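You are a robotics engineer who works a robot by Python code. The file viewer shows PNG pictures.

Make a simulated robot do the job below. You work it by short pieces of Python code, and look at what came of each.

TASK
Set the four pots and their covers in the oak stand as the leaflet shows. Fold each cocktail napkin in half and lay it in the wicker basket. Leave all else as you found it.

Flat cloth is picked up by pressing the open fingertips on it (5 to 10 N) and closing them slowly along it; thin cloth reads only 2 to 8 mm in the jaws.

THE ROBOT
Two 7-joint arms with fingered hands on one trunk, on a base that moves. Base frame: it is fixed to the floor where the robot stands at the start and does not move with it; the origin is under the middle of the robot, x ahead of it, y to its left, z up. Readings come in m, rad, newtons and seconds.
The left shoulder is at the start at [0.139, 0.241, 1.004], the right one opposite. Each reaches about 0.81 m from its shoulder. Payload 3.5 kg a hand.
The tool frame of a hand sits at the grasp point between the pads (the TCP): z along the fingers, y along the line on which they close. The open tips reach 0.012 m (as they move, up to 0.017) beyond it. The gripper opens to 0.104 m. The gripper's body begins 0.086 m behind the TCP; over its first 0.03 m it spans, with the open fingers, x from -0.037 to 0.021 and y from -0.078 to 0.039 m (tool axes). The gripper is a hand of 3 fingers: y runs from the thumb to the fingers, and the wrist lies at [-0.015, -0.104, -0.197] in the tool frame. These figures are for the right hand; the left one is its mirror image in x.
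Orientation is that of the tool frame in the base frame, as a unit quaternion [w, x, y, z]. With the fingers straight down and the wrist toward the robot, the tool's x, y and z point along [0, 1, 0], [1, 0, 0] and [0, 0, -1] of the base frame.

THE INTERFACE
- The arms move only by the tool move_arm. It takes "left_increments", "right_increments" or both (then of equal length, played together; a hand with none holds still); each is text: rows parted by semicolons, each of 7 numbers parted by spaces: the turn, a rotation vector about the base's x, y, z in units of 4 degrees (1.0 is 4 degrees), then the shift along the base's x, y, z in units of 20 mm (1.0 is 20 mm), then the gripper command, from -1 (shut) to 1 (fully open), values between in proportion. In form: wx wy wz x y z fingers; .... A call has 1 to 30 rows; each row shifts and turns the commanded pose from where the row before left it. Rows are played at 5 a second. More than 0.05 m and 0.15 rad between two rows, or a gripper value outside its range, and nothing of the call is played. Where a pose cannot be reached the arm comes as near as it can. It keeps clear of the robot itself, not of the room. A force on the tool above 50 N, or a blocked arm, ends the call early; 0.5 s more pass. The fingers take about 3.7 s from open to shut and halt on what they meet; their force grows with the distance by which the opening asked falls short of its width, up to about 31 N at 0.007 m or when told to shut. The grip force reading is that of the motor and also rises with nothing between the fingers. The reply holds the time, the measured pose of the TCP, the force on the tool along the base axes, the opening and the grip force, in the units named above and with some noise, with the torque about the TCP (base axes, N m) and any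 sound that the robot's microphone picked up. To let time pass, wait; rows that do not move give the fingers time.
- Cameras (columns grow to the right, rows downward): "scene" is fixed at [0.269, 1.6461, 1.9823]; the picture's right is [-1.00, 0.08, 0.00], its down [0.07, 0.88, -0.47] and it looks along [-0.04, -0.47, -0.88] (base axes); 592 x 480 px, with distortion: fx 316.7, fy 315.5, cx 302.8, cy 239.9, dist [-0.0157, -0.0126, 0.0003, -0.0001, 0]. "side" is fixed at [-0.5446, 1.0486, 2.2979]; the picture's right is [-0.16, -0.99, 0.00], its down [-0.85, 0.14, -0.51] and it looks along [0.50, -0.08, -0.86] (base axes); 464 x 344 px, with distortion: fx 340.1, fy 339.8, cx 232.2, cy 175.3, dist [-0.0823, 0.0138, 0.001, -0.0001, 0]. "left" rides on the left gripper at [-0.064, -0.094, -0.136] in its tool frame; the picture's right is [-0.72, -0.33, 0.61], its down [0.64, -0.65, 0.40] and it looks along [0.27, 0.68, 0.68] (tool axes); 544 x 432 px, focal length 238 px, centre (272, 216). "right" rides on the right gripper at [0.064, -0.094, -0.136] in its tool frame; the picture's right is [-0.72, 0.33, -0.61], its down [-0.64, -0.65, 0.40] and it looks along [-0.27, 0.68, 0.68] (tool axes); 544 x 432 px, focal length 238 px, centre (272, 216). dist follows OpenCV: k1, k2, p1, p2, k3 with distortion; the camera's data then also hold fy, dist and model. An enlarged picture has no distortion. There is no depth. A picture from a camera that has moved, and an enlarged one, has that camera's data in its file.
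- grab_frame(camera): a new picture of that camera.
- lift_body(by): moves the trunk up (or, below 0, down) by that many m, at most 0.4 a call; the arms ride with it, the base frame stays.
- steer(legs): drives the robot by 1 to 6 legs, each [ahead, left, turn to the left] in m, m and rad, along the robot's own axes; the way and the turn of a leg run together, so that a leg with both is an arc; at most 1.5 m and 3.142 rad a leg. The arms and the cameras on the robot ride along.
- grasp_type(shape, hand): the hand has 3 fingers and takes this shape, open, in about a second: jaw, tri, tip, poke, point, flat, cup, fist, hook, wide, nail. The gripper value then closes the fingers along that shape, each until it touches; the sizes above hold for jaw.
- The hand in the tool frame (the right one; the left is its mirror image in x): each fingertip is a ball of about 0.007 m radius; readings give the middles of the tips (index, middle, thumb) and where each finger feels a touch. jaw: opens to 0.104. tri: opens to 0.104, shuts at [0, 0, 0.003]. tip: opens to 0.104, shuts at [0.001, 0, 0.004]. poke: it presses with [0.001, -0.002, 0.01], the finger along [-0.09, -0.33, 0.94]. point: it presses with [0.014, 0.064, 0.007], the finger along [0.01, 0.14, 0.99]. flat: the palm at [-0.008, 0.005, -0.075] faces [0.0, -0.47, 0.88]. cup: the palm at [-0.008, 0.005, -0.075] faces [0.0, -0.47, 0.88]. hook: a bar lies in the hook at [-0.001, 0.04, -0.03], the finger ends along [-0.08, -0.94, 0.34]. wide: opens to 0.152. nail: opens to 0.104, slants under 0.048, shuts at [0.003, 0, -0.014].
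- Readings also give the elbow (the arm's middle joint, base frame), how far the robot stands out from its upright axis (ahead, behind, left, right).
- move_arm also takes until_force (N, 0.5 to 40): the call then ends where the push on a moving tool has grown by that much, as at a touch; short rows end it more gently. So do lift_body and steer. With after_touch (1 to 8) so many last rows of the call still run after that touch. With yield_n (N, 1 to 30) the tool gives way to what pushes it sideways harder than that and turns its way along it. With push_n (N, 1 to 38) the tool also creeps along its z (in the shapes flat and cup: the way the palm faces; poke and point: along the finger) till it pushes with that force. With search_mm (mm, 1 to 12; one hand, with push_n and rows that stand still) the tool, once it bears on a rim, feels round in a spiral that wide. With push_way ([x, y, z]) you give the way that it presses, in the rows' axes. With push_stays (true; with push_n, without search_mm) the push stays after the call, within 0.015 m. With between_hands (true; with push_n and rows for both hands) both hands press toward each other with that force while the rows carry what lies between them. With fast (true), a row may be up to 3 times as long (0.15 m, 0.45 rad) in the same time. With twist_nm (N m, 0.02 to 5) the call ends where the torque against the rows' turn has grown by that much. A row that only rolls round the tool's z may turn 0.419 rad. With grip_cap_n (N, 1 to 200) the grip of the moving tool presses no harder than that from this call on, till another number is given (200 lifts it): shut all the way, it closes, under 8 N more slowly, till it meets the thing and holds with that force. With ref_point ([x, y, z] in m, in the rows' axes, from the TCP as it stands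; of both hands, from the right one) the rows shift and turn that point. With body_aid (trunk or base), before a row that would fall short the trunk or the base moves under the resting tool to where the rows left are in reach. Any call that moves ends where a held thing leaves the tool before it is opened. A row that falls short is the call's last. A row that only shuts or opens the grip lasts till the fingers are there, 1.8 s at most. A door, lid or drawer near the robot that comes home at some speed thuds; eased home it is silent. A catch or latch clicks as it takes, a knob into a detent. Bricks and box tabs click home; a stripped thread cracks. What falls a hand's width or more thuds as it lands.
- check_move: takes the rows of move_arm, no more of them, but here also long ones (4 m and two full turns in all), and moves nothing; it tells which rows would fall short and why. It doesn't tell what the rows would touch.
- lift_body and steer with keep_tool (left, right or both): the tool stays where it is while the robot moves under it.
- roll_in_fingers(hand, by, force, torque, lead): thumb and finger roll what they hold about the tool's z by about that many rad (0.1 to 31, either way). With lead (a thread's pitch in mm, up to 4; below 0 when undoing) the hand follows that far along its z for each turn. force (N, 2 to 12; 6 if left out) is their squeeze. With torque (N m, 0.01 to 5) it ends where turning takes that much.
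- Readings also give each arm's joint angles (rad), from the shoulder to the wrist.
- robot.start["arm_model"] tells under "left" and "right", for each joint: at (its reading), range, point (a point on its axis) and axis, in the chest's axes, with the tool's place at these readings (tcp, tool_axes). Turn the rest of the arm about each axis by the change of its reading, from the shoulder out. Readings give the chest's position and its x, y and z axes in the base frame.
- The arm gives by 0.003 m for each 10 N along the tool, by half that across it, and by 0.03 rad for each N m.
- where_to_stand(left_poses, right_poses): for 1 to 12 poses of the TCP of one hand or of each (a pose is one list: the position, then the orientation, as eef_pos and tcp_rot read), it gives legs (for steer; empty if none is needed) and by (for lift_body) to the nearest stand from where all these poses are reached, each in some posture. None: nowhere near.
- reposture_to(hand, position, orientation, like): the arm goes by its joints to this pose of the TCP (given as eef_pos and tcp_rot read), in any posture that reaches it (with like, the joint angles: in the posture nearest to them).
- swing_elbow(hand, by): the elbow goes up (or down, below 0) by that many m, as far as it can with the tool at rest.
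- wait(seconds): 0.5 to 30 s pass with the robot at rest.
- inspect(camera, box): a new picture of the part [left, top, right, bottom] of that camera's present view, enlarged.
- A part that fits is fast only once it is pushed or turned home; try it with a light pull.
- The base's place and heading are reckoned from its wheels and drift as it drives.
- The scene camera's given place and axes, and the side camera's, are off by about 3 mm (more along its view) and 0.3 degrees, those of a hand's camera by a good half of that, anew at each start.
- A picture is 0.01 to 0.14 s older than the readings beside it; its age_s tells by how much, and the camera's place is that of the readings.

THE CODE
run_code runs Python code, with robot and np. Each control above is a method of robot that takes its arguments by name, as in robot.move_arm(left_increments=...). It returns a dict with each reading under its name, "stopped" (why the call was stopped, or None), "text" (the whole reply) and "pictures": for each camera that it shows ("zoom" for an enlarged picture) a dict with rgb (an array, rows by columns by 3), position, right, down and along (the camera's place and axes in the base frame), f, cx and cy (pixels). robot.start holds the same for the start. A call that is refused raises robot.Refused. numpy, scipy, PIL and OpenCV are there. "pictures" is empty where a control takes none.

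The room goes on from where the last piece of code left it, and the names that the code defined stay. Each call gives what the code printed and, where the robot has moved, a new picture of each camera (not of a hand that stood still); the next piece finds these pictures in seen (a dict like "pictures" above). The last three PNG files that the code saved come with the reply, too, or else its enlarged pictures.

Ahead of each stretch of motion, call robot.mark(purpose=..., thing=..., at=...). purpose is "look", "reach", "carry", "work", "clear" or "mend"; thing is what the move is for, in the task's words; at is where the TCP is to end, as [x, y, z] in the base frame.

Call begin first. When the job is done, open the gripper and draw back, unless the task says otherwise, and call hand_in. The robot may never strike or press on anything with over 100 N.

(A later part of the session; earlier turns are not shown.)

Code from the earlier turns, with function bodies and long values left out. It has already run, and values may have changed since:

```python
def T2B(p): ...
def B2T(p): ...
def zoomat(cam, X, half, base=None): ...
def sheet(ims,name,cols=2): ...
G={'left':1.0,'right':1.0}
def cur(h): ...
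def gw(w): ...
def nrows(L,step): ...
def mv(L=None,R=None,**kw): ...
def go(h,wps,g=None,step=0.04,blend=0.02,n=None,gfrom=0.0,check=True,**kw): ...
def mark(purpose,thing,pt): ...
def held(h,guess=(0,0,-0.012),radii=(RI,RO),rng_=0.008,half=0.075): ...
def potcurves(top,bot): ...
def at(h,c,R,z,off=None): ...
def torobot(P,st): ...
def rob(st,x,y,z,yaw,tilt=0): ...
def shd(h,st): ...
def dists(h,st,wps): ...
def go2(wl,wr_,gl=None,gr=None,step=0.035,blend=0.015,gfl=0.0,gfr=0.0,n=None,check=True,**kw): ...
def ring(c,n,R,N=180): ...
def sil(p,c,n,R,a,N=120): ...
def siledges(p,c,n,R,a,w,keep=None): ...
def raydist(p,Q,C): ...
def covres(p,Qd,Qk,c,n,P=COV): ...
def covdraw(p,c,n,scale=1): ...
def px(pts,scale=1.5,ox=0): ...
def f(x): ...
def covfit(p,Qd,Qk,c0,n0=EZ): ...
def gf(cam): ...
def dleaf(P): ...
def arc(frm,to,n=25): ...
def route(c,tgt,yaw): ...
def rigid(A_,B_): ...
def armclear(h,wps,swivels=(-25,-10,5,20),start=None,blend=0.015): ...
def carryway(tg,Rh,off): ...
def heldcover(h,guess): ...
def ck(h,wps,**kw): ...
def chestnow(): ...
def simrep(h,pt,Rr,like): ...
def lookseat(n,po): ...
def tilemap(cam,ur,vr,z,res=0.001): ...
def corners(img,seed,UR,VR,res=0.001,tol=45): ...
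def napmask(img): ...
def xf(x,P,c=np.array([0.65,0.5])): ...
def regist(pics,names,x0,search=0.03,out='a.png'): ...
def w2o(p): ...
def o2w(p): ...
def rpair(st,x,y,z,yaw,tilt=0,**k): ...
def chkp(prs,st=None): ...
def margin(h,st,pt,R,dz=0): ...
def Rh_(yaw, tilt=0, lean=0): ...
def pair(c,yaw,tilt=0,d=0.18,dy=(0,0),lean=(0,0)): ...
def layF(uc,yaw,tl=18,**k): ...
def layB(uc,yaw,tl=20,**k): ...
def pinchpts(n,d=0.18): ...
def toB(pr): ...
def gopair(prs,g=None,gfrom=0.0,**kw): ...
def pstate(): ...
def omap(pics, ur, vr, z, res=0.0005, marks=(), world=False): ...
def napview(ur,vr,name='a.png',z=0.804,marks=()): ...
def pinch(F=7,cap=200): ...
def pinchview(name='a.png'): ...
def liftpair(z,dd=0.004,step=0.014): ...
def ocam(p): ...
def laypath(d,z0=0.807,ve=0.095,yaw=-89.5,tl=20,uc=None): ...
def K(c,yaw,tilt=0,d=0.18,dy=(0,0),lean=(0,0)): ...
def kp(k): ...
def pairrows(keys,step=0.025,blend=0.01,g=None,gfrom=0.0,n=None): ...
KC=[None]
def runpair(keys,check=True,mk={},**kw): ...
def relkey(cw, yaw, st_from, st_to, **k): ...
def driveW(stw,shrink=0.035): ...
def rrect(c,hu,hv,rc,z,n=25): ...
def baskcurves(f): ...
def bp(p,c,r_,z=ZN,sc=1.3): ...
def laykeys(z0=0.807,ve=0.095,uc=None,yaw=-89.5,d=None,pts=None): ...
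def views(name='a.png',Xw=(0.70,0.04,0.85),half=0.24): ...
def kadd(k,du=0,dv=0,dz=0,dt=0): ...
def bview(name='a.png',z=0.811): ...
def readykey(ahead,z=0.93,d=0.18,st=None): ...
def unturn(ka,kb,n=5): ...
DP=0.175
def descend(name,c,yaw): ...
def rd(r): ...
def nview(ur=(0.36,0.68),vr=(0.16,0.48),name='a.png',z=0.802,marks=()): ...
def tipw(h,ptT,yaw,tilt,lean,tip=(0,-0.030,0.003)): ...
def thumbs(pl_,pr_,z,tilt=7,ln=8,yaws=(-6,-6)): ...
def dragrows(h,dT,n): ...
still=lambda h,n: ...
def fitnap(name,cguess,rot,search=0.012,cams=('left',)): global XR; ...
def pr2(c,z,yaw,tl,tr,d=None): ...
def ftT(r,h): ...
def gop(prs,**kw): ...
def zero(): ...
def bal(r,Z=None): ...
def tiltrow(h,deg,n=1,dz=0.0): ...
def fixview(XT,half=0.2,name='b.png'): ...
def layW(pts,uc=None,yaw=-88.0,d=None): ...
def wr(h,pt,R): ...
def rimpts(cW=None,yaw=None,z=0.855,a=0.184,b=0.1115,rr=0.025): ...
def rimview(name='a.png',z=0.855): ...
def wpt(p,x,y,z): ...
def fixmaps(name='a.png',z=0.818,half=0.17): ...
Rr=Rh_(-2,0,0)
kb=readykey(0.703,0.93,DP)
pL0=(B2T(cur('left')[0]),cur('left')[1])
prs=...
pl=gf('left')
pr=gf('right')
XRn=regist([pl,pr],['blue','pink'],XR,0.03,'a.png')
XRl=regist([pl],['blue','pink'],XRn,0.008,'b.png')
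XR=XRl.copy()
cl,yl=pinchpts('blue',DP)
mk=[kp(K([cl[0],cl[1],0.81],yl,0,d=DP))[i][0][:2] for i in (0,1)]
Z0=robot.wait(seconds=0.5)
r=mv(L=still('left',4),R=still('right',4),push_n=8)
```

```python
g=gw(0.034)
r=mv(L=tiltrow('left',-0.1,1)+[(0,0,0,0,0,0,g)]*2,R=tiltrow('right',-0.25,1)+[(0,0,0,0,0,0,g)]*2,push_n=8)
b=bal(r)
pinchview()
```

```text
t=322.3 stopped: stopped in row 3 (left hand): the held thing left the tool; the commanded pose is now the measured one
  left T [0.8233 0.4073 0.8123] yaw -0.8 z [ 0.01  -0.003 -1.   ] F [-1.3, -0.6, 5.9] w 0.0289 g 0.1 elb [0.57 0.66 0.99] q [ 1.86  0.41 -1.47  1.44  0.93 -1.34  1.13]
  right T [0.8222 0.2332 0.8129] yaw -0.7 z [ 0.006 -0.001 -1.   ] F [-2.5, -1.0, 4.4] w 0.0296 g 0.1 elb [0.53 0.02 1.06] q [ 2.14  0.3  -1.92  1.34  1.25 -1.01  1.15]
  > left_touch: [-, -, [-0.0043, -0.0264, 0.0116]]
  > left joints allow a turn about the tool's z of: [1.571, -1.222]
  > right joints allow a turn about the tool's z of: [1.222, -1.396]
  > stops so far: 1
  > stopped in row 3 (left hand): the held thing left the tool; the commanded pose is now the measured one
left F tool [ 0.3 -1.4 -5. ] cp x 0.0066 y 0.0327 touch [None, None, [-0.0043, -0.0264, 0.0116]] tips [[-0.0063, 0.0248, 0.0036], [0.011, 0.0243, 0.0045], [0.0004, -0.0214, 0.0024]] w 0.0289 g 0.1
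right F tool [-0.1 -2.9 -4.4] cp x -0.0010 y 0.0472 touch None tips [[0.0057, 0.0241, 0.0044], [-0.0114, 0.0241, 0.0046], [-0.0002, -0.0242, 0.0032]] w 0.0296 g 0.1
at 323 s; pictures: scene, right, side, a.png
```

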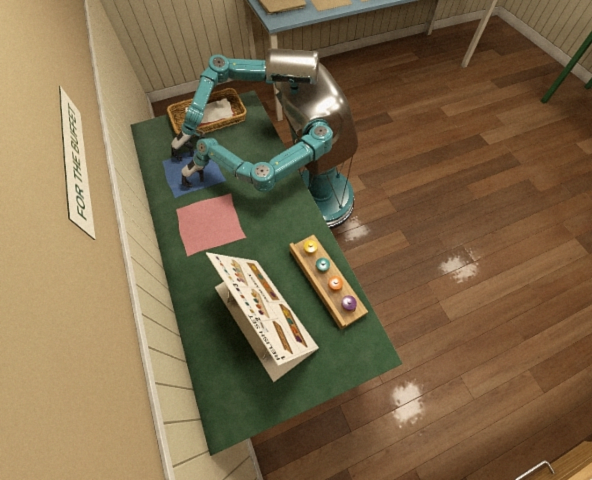

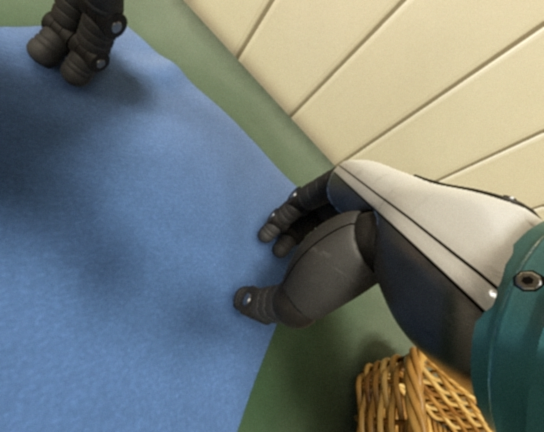

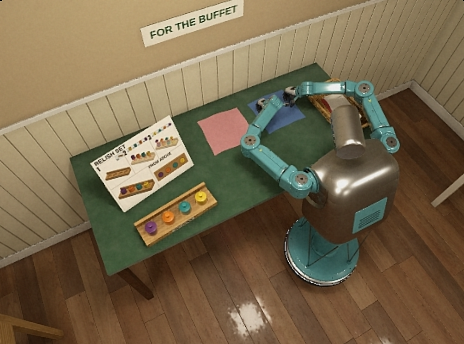

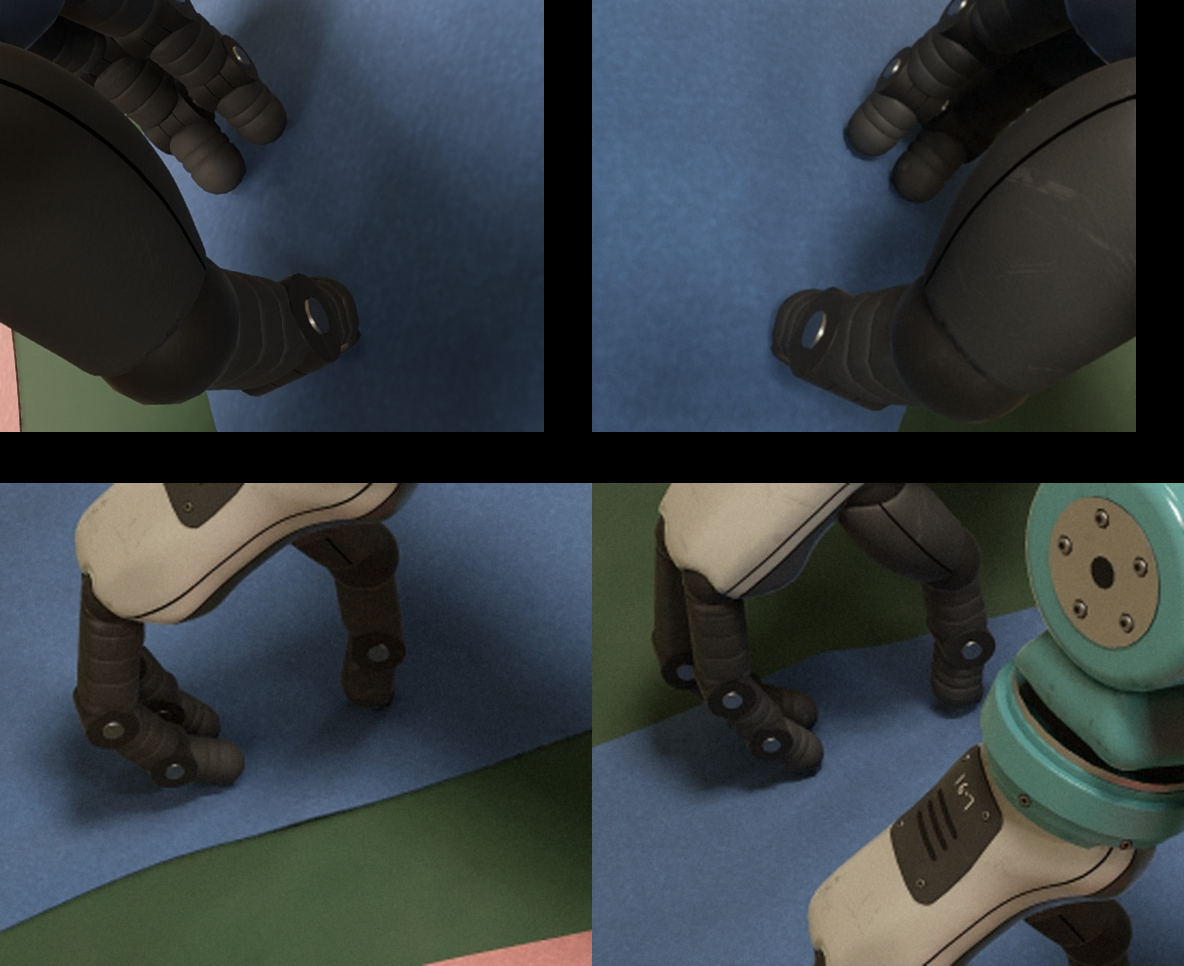

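```python
gl_=gw(0.038); gr_=gw(0.028)
G['right']=gw(0.034)
Lr=[tuple(list(x[:6])+[gl_]) for x in tiltrow('left',0.15,1)]+[(0,0,0,0,0,0,gl_)]*3
Rr_=tiltrow('right',0.3,1)+still('right',1)+[(0,0,0,0,0,0,gr_)]*2
r=mv(L=Lr,R=Rr_,push_n=8)
b=bal(r)
pinchview()
```

```text
t=328.7 stopped: None
  left T [0.824  0.4073 0.8121] yaw -0.8 z [ 0.009 -0.006 -1.   ] F [0.7, 0.9, 8.1] w 0.0388 g 0.0 elb [0.57 0.66 0.99] q [ 1.86  0.4  -1.46  1.44  0.93 -1.34  1.12]
  right T [0.824  0.233  0.8127] yaw -0.7 z [ 0.006  0.002 -1.   ] F [0.8, -0.5, 8.1] w 0.0347 g 0.1 elb [0.53 0.02 1.06] q [ 2.14  0.3  -1.92  1.33  1.25 -1.01  1.15]
  > left_touch: [-, -, [-0.004, -0.0315, 0.0121]]
  > right_touch: [-, -, [0.0043, -0.0275, 0.0115]]
  > left joints allow a turn about the tool's z of: [1.571, -1.222]
  > right joints allow a turn about the tool's z of: [1.222, -1.396]
  > stops so far: 1
left F tool [ 1.   0.9 -7.2] cp x -0.0119 y -0.0150 touch [None, None, [-0.004, -0.0315, 0.0121]] tips [[-0.0061, 0.0261, 0.0045], [0.0116, 0.0263, 0.0038], [0.0005, -0.0278, 0.0035]] w 0.0388 g 0.0
right F tool [-0.6  0.5 -8.1] cp x 0.0067 y -0.0065 touch [None, None, [0.0043, -0.0275, 0.0115]] tips [[0.0057, 0.0241, 0.0044], [-0.0114, 0.0241, 0.0046], [0.0003, -0.0251, 0.0033]] w 0.0347 g 0.1
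at 329 s; pictures: scene, side, a.png
```

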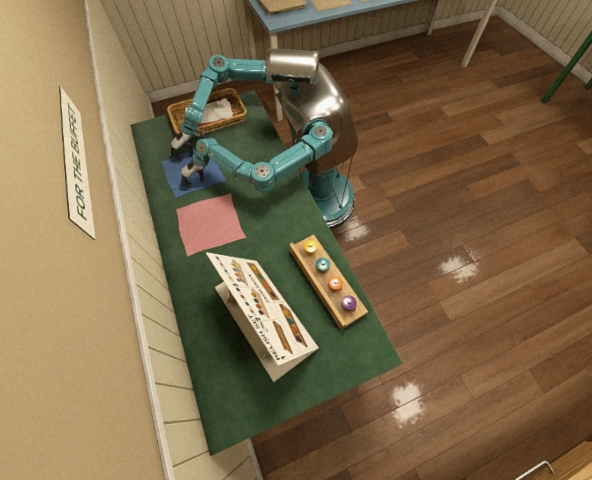

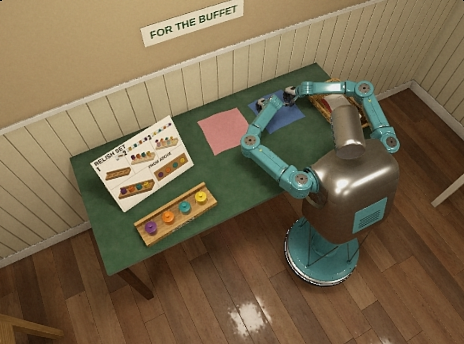

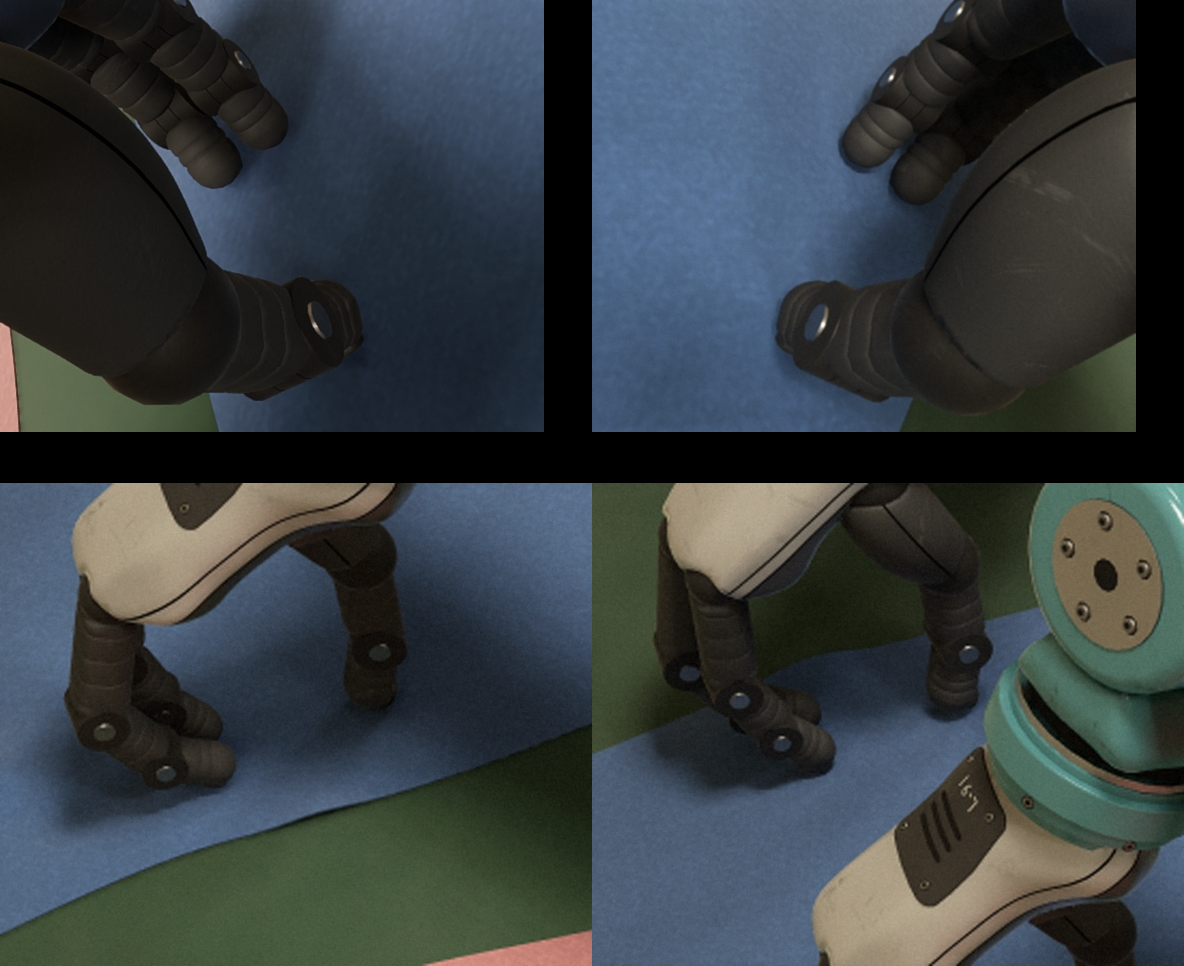

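```python
gr_=gw(0.039)
r=mv(L=tiltrow('left',-0.15,1)+still('left',1),R=[(0,0,0,0,0,0,gr_)]*2,push_n=8)
b=bal(r)
```

```text
t=329.6 stopped: None
  left T [0.8241 0.4072 0.8121] yaw -1.0 z [ 0.011 -0.005 -1.   ] F [0.3, 0.6, 8.2] w 0.0384 g 0.0 elb [0.57 0.66 0.99] q [ 1.86  0.41 -1.47  1.44  0.92 -1.34  1.12]
  right T [0.8251 0.2328 0.813 ] yaw -0.8 z [ 0.006  0.002 -1.   ] F [3.7, 1.1, 8.2] w 0.0377 g 0.1 elb [0.53 0.02 1.06] q [ 2.14  0.3  -1.92  1.33  1.25 -1.01  1.15]
  > left_touch: [-, -, [-0.0044, -0.0312, 0.0115]]
  > right_touch: [-, -, [0.0042, -0.0301, 0.0121]]
  > left joints allow a turn about the tool's z of: [1.571, -1.222]
  > right joints allow a turn about the tool's z of: [1.222, -1.396]
  > stops so far: 1
left F tool [ 0.9  0.5 -7.3] cp x -0.0093 y -0.0076 touch [None, None, [-0.0044, -0.0312, 0.0115]] tips [[-0.0061, 0.0261, 0.0045], [0.0116, 0.0263, 0.0038], [0.0005, -0.0278, 0.0035]] w 0.0384 g 0.0
right F tool [-0.   3.7 -8.2] cp x 0.0030 y -0.0220 touch [None, None, [0.0042, -0.0301, 0.0121]] tips [[0.0058, 0.0273, 0.004], [-0.0116, 0.0258, 0.0039], [0.0003, -0.0254, 0.0029]] w 0.0377 g 0.1
at 330 s; pictures: scene, right, side
```

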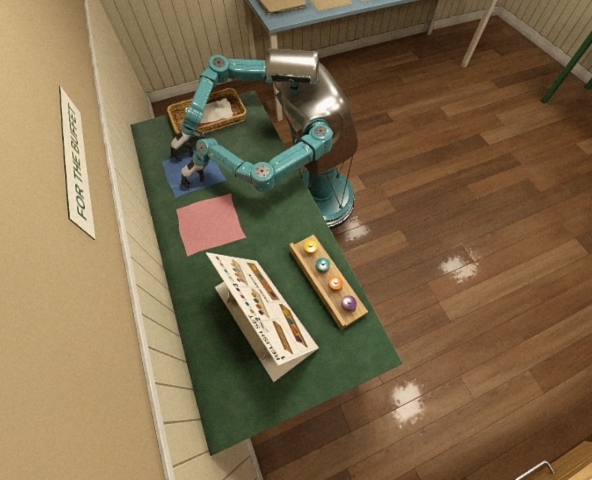

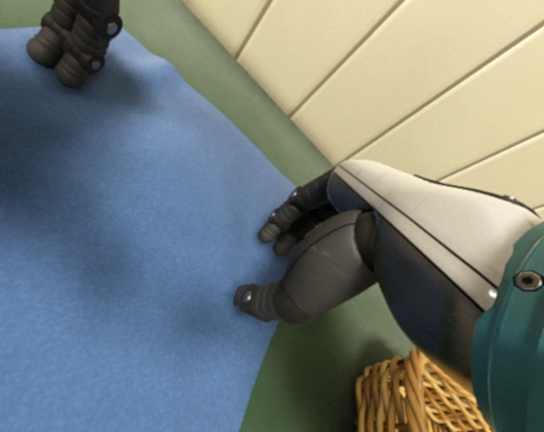

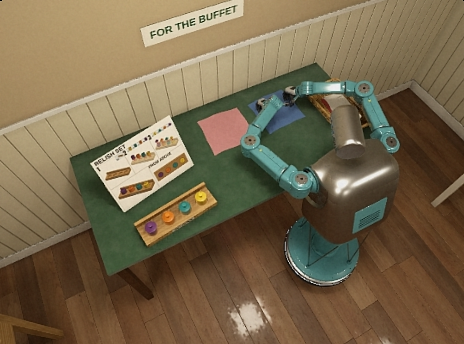

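```python
g=gw(0.028)
r=mv(L=[(0,0,0,0,0,0,g)],R=[(0,0,0,0,0,0,g)],push_n=8)
b=bal(r)
pinchview()
```

```text
t=331.5 stopped: None
  left T [0.8246 0.4075 0.811 ] yaw -0.8 z [ 0.015 -0.004 -1.   ] F [1.1, 0.1, 9.9] w 0.0136 g 1.2 elb [0.57 0.66 0.99] q [ 1.85  0.41 -1.47  1.44  0.92 -1.33  1.13]
  right T [0.8238 0.2331 0.8108] yaw -0.8 z [ 0.012  0.001 -1.   ] F [-0.4, -0.2, 10.1] w 0.0156 g 0.8 elb [0.53 0.02 1.06] q [ 2.14  0.3  -1.92  1.34  1.24 -1.01  1.16]
  > left_touch: [-, -, [-0.0033, -0.0129, 0.0106]]
  > right_touch: [-, -, [0.0035, -0.0108, 0.0099]]
  > left joints allow a turn about the tool's z of: [1.571, -1.222]
  > right joints allow a turn about the tool's z of: [1.222, -1.396]
  > stops so far: 1
left F tool [ 0.2  1.1 -9. ] cp x -0.0019 y 0.0074 touch [None, None, [-0.0033, -0.0129, 0.0106]] tips [[-0.0059, 0.0098, 0.0024], [0.0113, 0.0135, 0.0031], [-0.001, -0.0105, 0.0017]] w 0.0136 g 1.2
right F tool [  0.   -0.5 -10.1] cp x -0.0097 y 0.0141 touch [None, None, [0.0035, -0.0108, 0.0099]] tips [[0.0046, 0.009, 0.003], [-0.0107, 0.0109, 0.002], [0.0004, -0.0101, 0.0]] w 0.0156 g 0.8
at 331 s; pictures: scene, right, left, side, a.png
```

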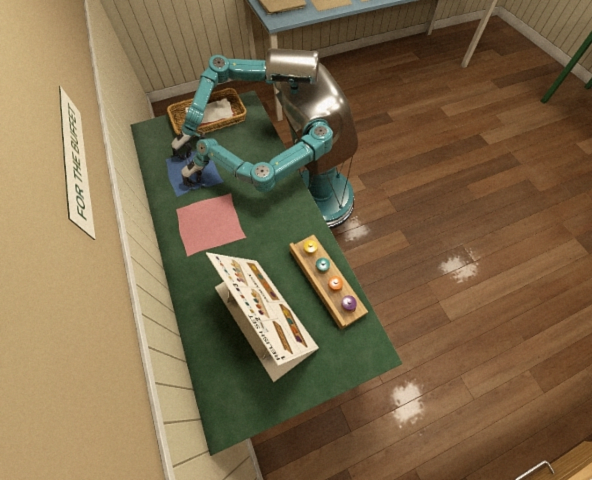

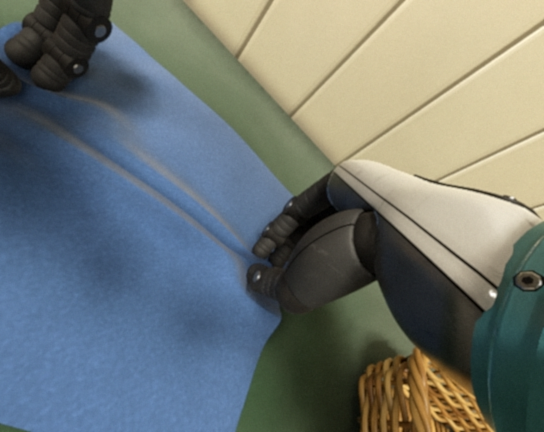

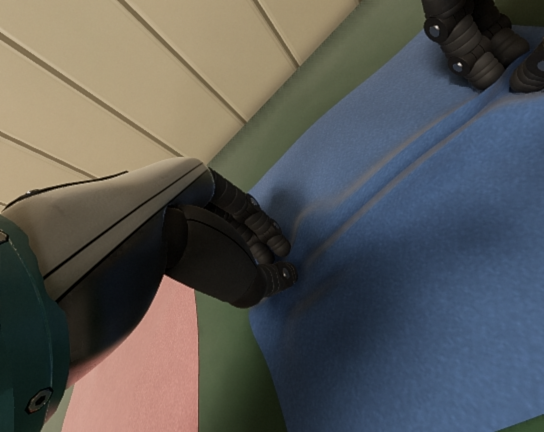

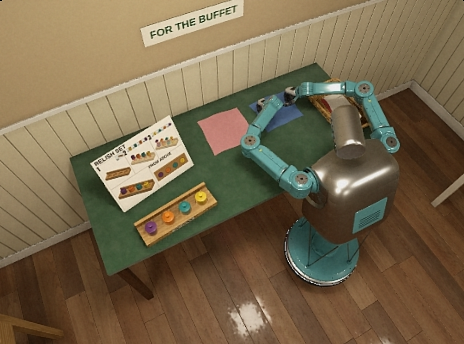

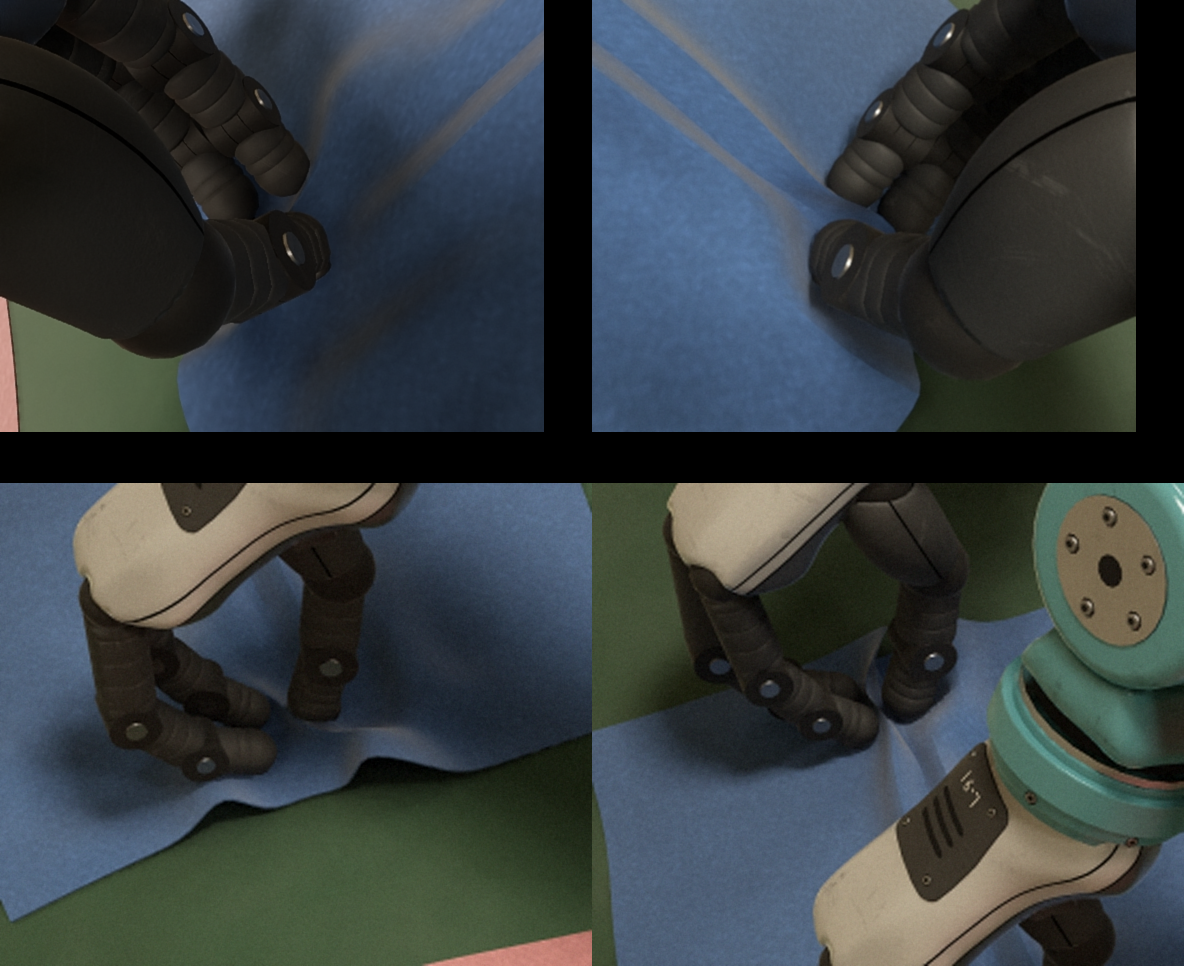

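```python
pLw=T2B(o2w(B2T(cur('left')[0])))
ims=[zoomat('scene',pLw,0.035)['rgb'],zoomat('side',pLw,0.04)['rgb']]
z1=robot.inspect(camera='right',box=[0,30,110,120])['pictures']['zoom']['rgb']
z2=robot.inspect(camera='left',box=[240,215,330,305])['pictures']['zoom']['rgb']
def bright(im,g=0.6): return (255*(im/255.)**g).astype(np.uint8)
sheet([bright(i) for i in ims+[z1,z2]],'a.png',2)
nview(ur=(cl[0]-0.16,cl[0]+0.16),vr=(cl[1]-0.16,cl[1]+0.16),name='c.png')
```

```text
at 331 s; pictures: a.png, c.png
```

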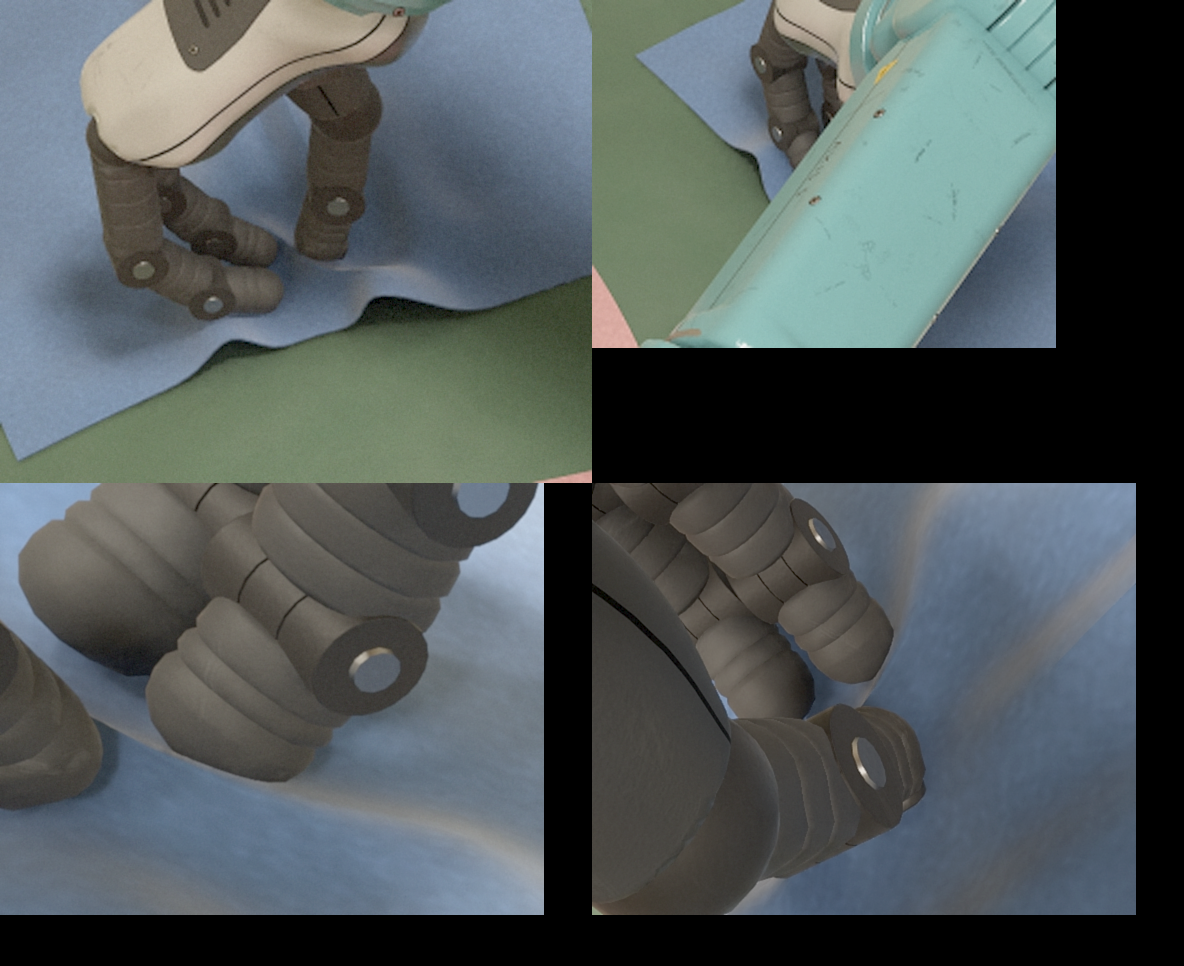

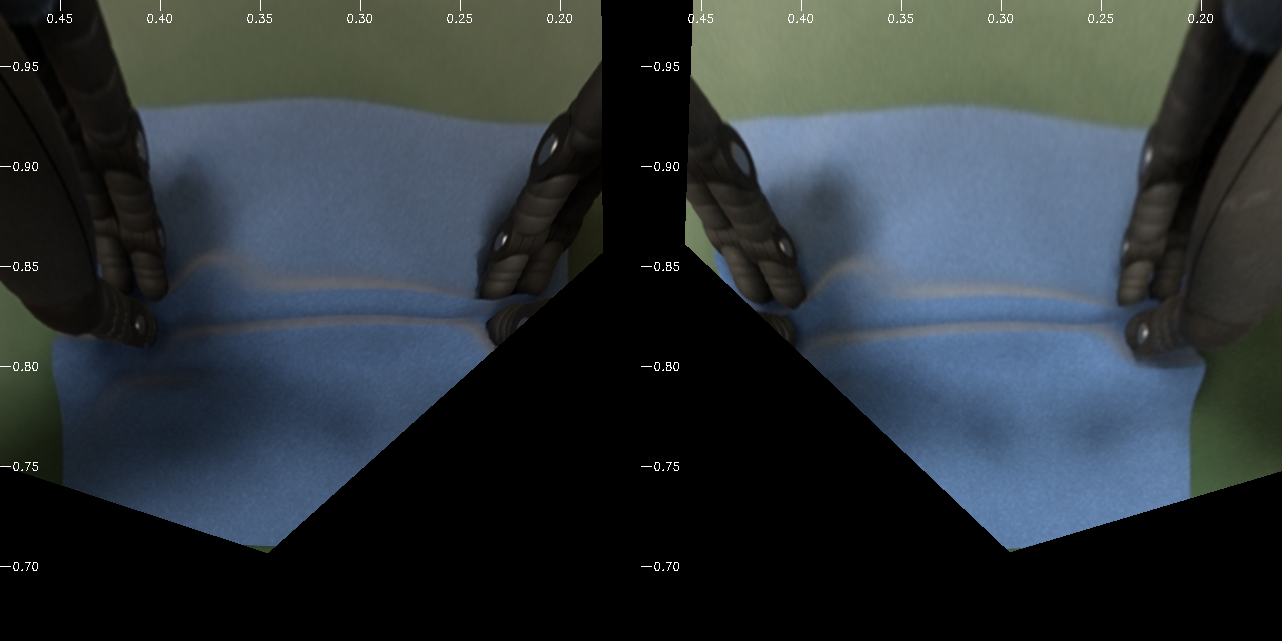

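```python
r=mv(R=[(0,0,0,0,0,0,-1)]*3,push_n=7,grip_cap_n=200)
b=bal(r)
pR,RR=cur('right'); pL,RL=cur('left'); e=(pL-pR); e[2]=0; e/=np.linalg.norm(e)
mark('work','blue cocktail napkin',B2T(pR+np.array([0,0,0.035])))
go('right',[(pR+np.array([0,0,0.035])+e*0.004,RR)],step=0.008)
pinchview()
```

```text
t=332.8 stopped: None
  right T [0.8237 0.2327 0.8116] yaw -0.8 z [ 0.015  0.003 -1.   ] F [0.7, -0.4, 8.8] w 0.0041 g 30.9 elb [0.53 0.02 1.06] q [ 2.14  0.3  -1.92  1.34  1.24 -1.01  1.16]
  > left_touch: [-, -, [-0.004, -0.0136, 0.011]]
  > right joints allow a turn about the tool's z of: [1.222, -1.396]
  > stops so far: 1
left F tool [ 0.7  1.2 -8.4] cp x -0.0039 y 0.0075 touch [None, None, [-0.004, -0.0136, 0.011]] tips [[-0.0052, 0.0115, 0.0037], [0.0113, 0.0135, 0.0031], [-0.001, -0.0105, 0.0017]] w 0.0139 g 0.0
right F tool [-0.5  0.5 -8.8] cp x 0.0039 y 0.0112 touch None tips [[0.0057, 0.0071, 0.0028], [-0.0108, 0.004, 0.0007], [0.0002, -0.0038, 0.0001]] w 0.0041 g 30.9
t=335.4 stopped: None
  right T [0.8239 0.237  0.8403] yaw -0.8 z [ 0.01  -0.003 -1.   ] F [-0.3, 0.4, -0.6] w 0.0 g 31.3 elb [0.53 0.02 1.07] q [ 2.17  0.3  -1.88  1.32  1.28 -1.06  1.12]
  > left_touch: [-, -, [-0.005, -0.0126, 0.0109]]
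  > right joints allow a turn about the tool's z of: [1.222, -1.396]
  > stops so far: 1
at 335 s; pictures: scene, right, side, a.png
```

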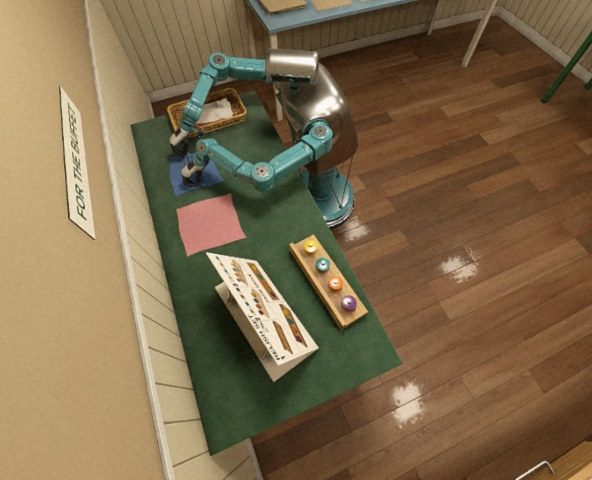

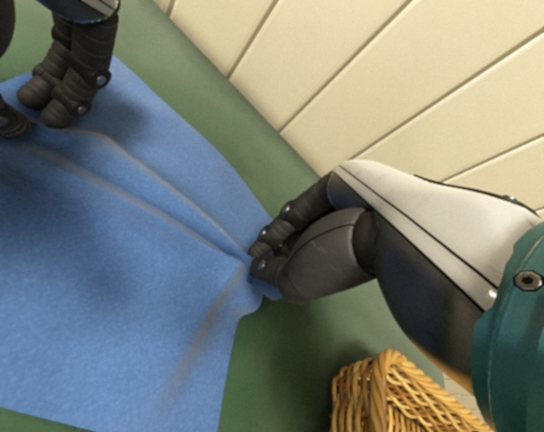

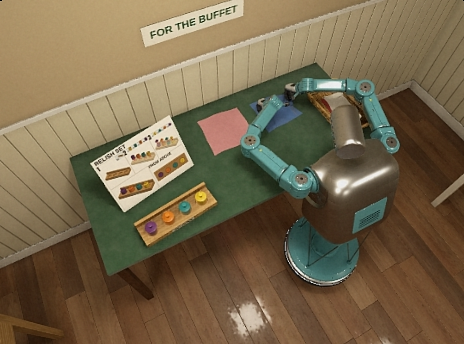

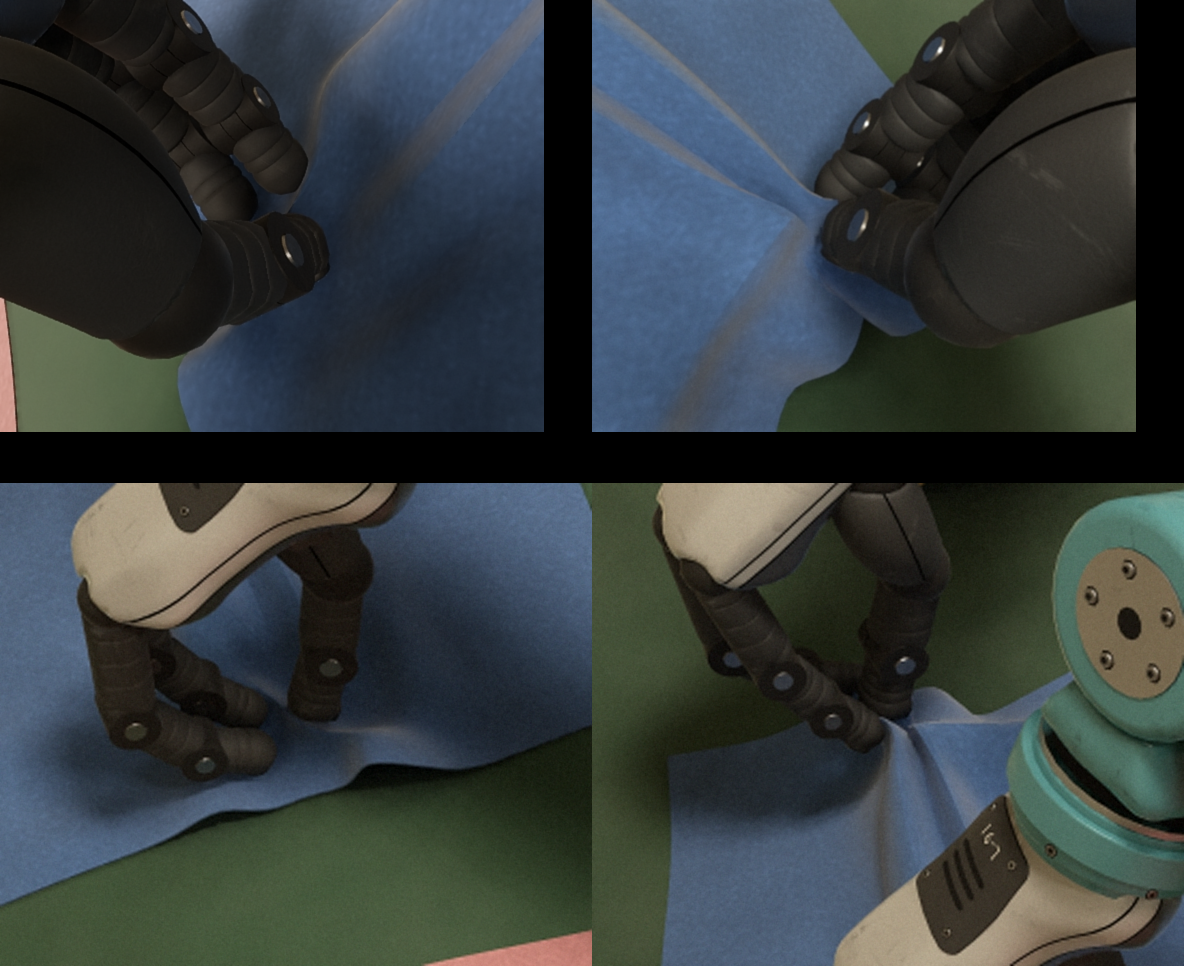

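```python
mark('mend','blue cocktail napkin',B2T(pL+np.array([0,0,0.016])))
go('left',[(pL+np.array([0,0,0.018]),Rh_(-0.8,0,0))],g=gw(0.032),gfrom=0.6,step=0.006)
pinchview()
nview(ur=(cl[0]-0.16,cl[0]+0.16),vr=(cl[1]-0.16,cl[1]+0.16),name='c.png')
```

```text
t=336.7 stopped: None
  left T [0.8239 0.4078 0.8228] yaw -0.8 z [-0.008  0.004 -1.   ] F [-0.1, -0.2, 0.5] w 0.0316 g 0.0 elb [0.57 0.66 0.99] q [ 1.87  0.4  -1.45  1.42  0.95 -1.37  1.1 ]
  > left joints allow a turn about the tool's z of: [1.571, -1.222]
  > stops so far: 1
at 337 s; pictures: scene, left, side, a.png, c.png
```

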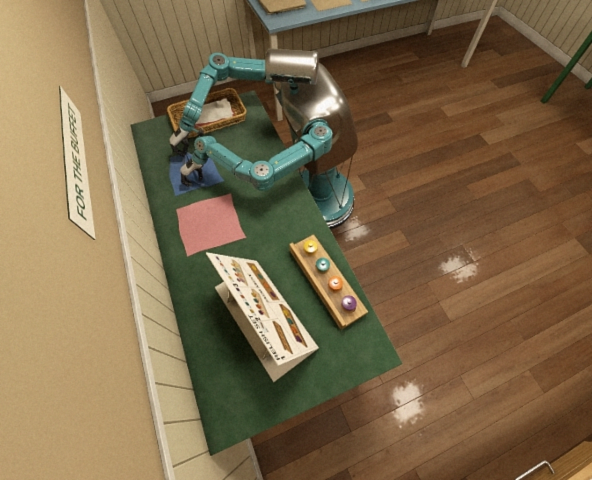

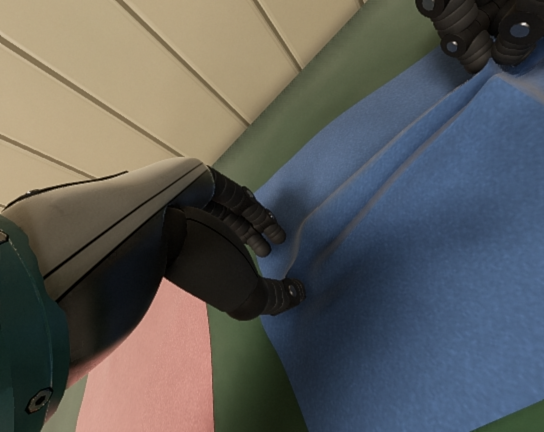

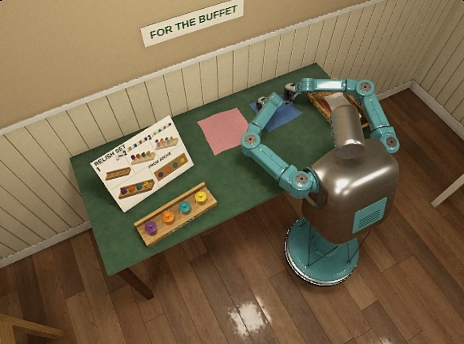

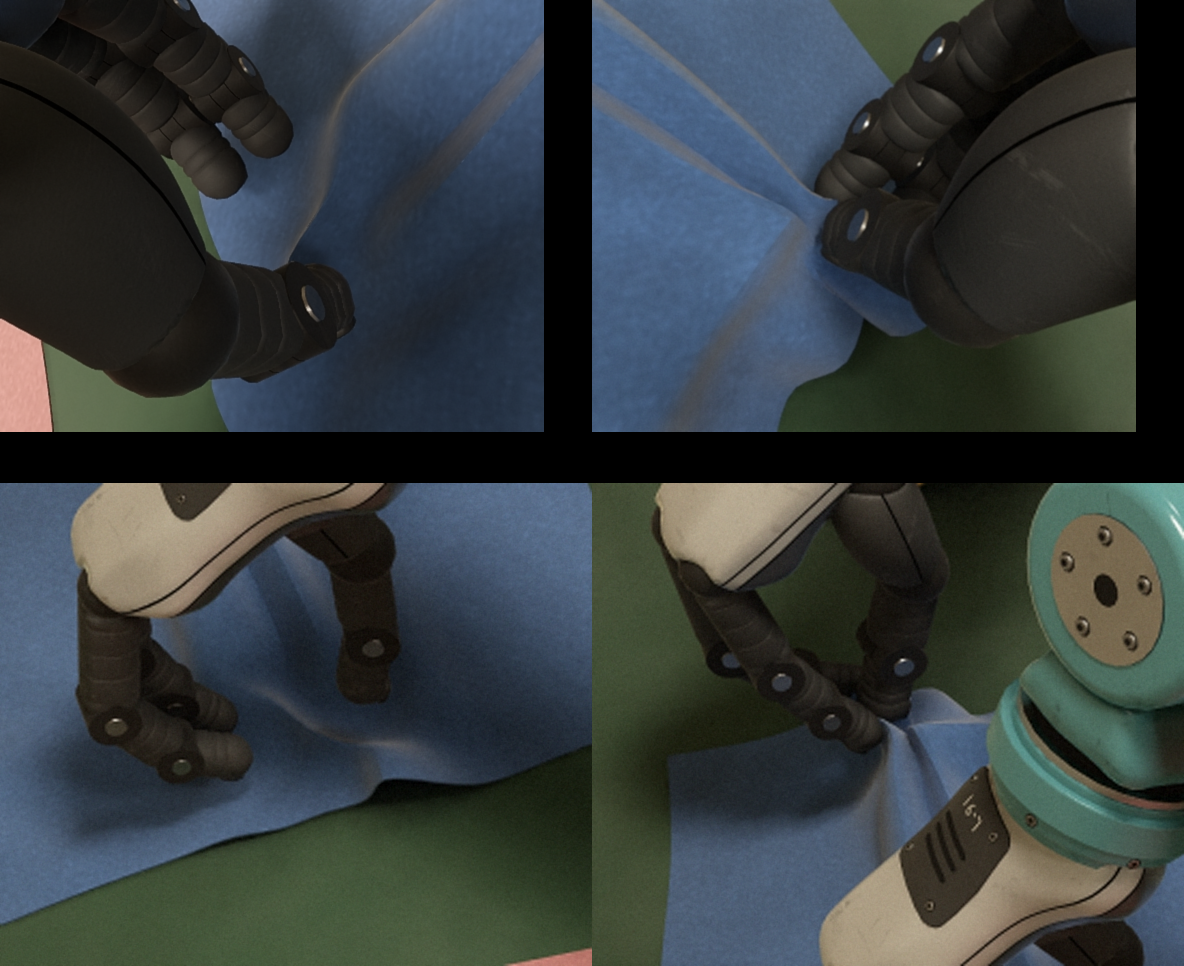

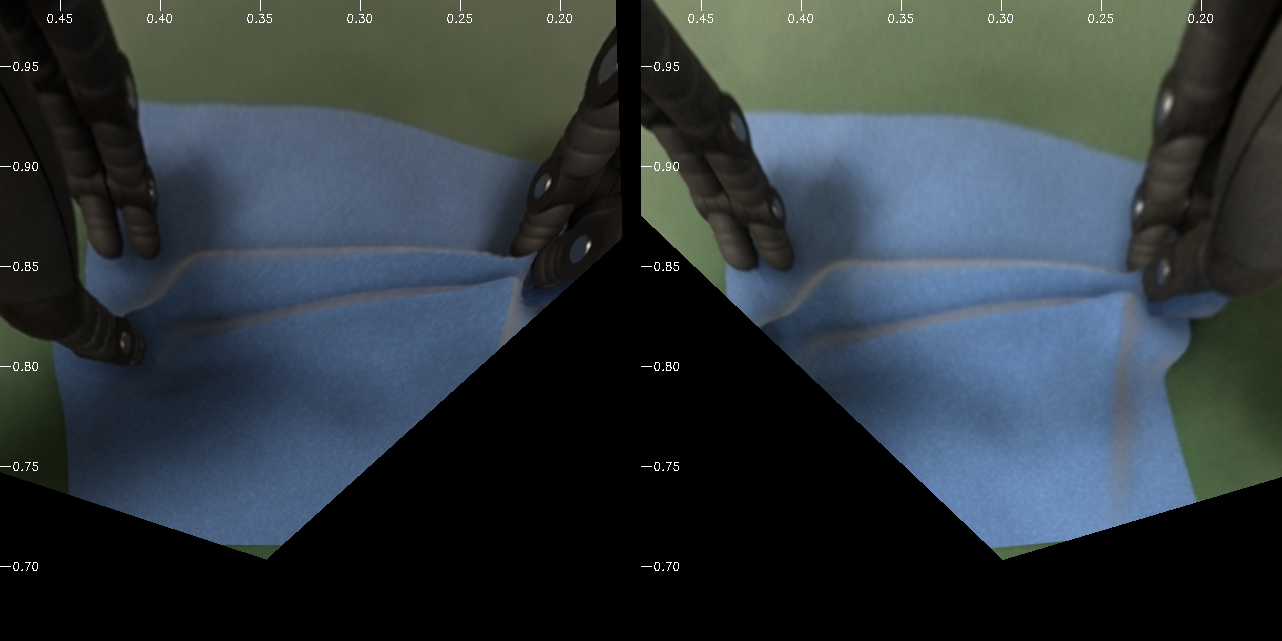

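```python
tgt=np.array([0.8205,0.411,0.8145])
mark('work','blue cocktail napkin',tgt)
go('left',[(T2B(tgt),Rh_(-0.8,0.1,0))],step=0.006)
r=mv(L=still('left',3),push_n=8)
b=bal(r)
```

```text
t=337.5 stopped: None
  left T [0.8208 0.4108 0.8142] yaw -0.8 z [ 0.002  0.001 -1.   ] F [0.3, 0.1, 0.6] w 0.032 g 0.1 elb [0.56 0.66 0.99] q [ 1.86  0.42 -1.45  1.46  0.93 -1.36  1.12]
  > left joints allow a turn about the tool's z of: [1.571, -0.698]
  > stops so far: 1
t=338.3 stopped: None
  left T [0.821  0.4107 0.812 ] yaw -0.8 z [ 0.006 -0.001 -1.   ] F [-0.8, 0.0, 9.3] w 0.0326 g 0.1 elb [0.56 0.66 0.99] q [ 1.85  0.42 -1.45  1.46  0.92 -1.35  1.12]
  > left joints allow a turn about the tool's z of: [1.571, -0.698]
  > stops so far: 1
left F tool [ 0.7 -0.8 -8.4] cp x -0.0036 y -0.0136 touch None tips [[-0.0063, 0.0231, 0.0038], [0.0111, 0.0232, 0.0036], [0.0003, -0.0243, 0.0037]] w 0.0326 g 0.1
right F tool [ 0.2 -0.4  0.2] cp x nan y nan touch None tips [[0.0069, 0.0054, 0.0041], [-0.0111, 0.0032, 0.0018], [-0.0003, -0.0031, 0.0011]] w 0.0 g 31.1
at 338 s; pictures: scene, left, side
```

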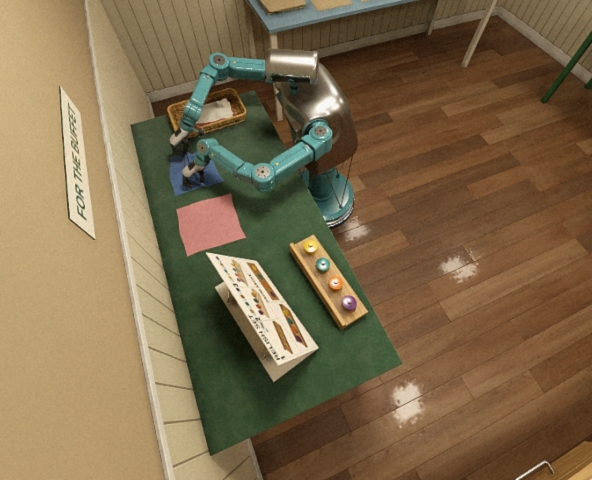

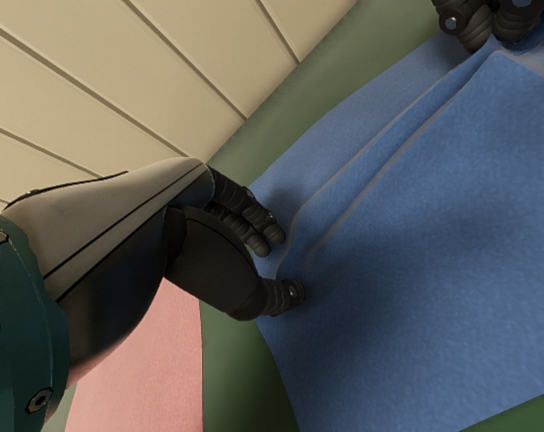

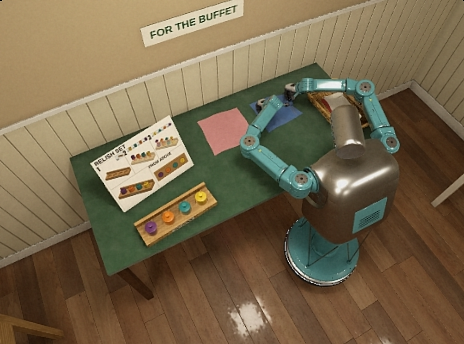

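```python
r=mv(L=tiltrow('left',-0.25,1)+still('left',1)+[(0,0,0,0,0,0,-1)]*3,push_n=8,grip_cap_n=200)
b=bal(r)
pinchview()
```

```text
t=341.1 stopped: None
  left T [0.8213 0.4114 0.8121] yaw -0.8 z [ 0.002 -0.003 -1.   ] F [0.2, 1.5, 8.2] w 0.0 g 31.4 elb [0.56 0.66 0.99] q [ 1.85  0.42 -1.45  1.46  0.92 -1.35  1.12]
  > left joints allow a turn about the tool's z of: [1.571, -0.698]
  > stops so far: 1
left F tool [ 1.8  0.6 -7.3] cp x -0.0170 y -0.0056 touch None tips [[-0.0062, -0.0003, 0.0035], [0.012, -0.0008, 0.0032], [0.0012, -0.015, 0.0024]] w 0.0 g 31.4
right F tool [ 1.3 -1.   0.3] cp x nan y nan touch None tips [[0.0069, 0.0054, 0.0041], [-0.0111, 0.0032, 0.0018], [-0.0003, -0.0031, 0.0011]] w 0.0 g 30.6
at 341 s; pictures: scene, left, side, a.png
```

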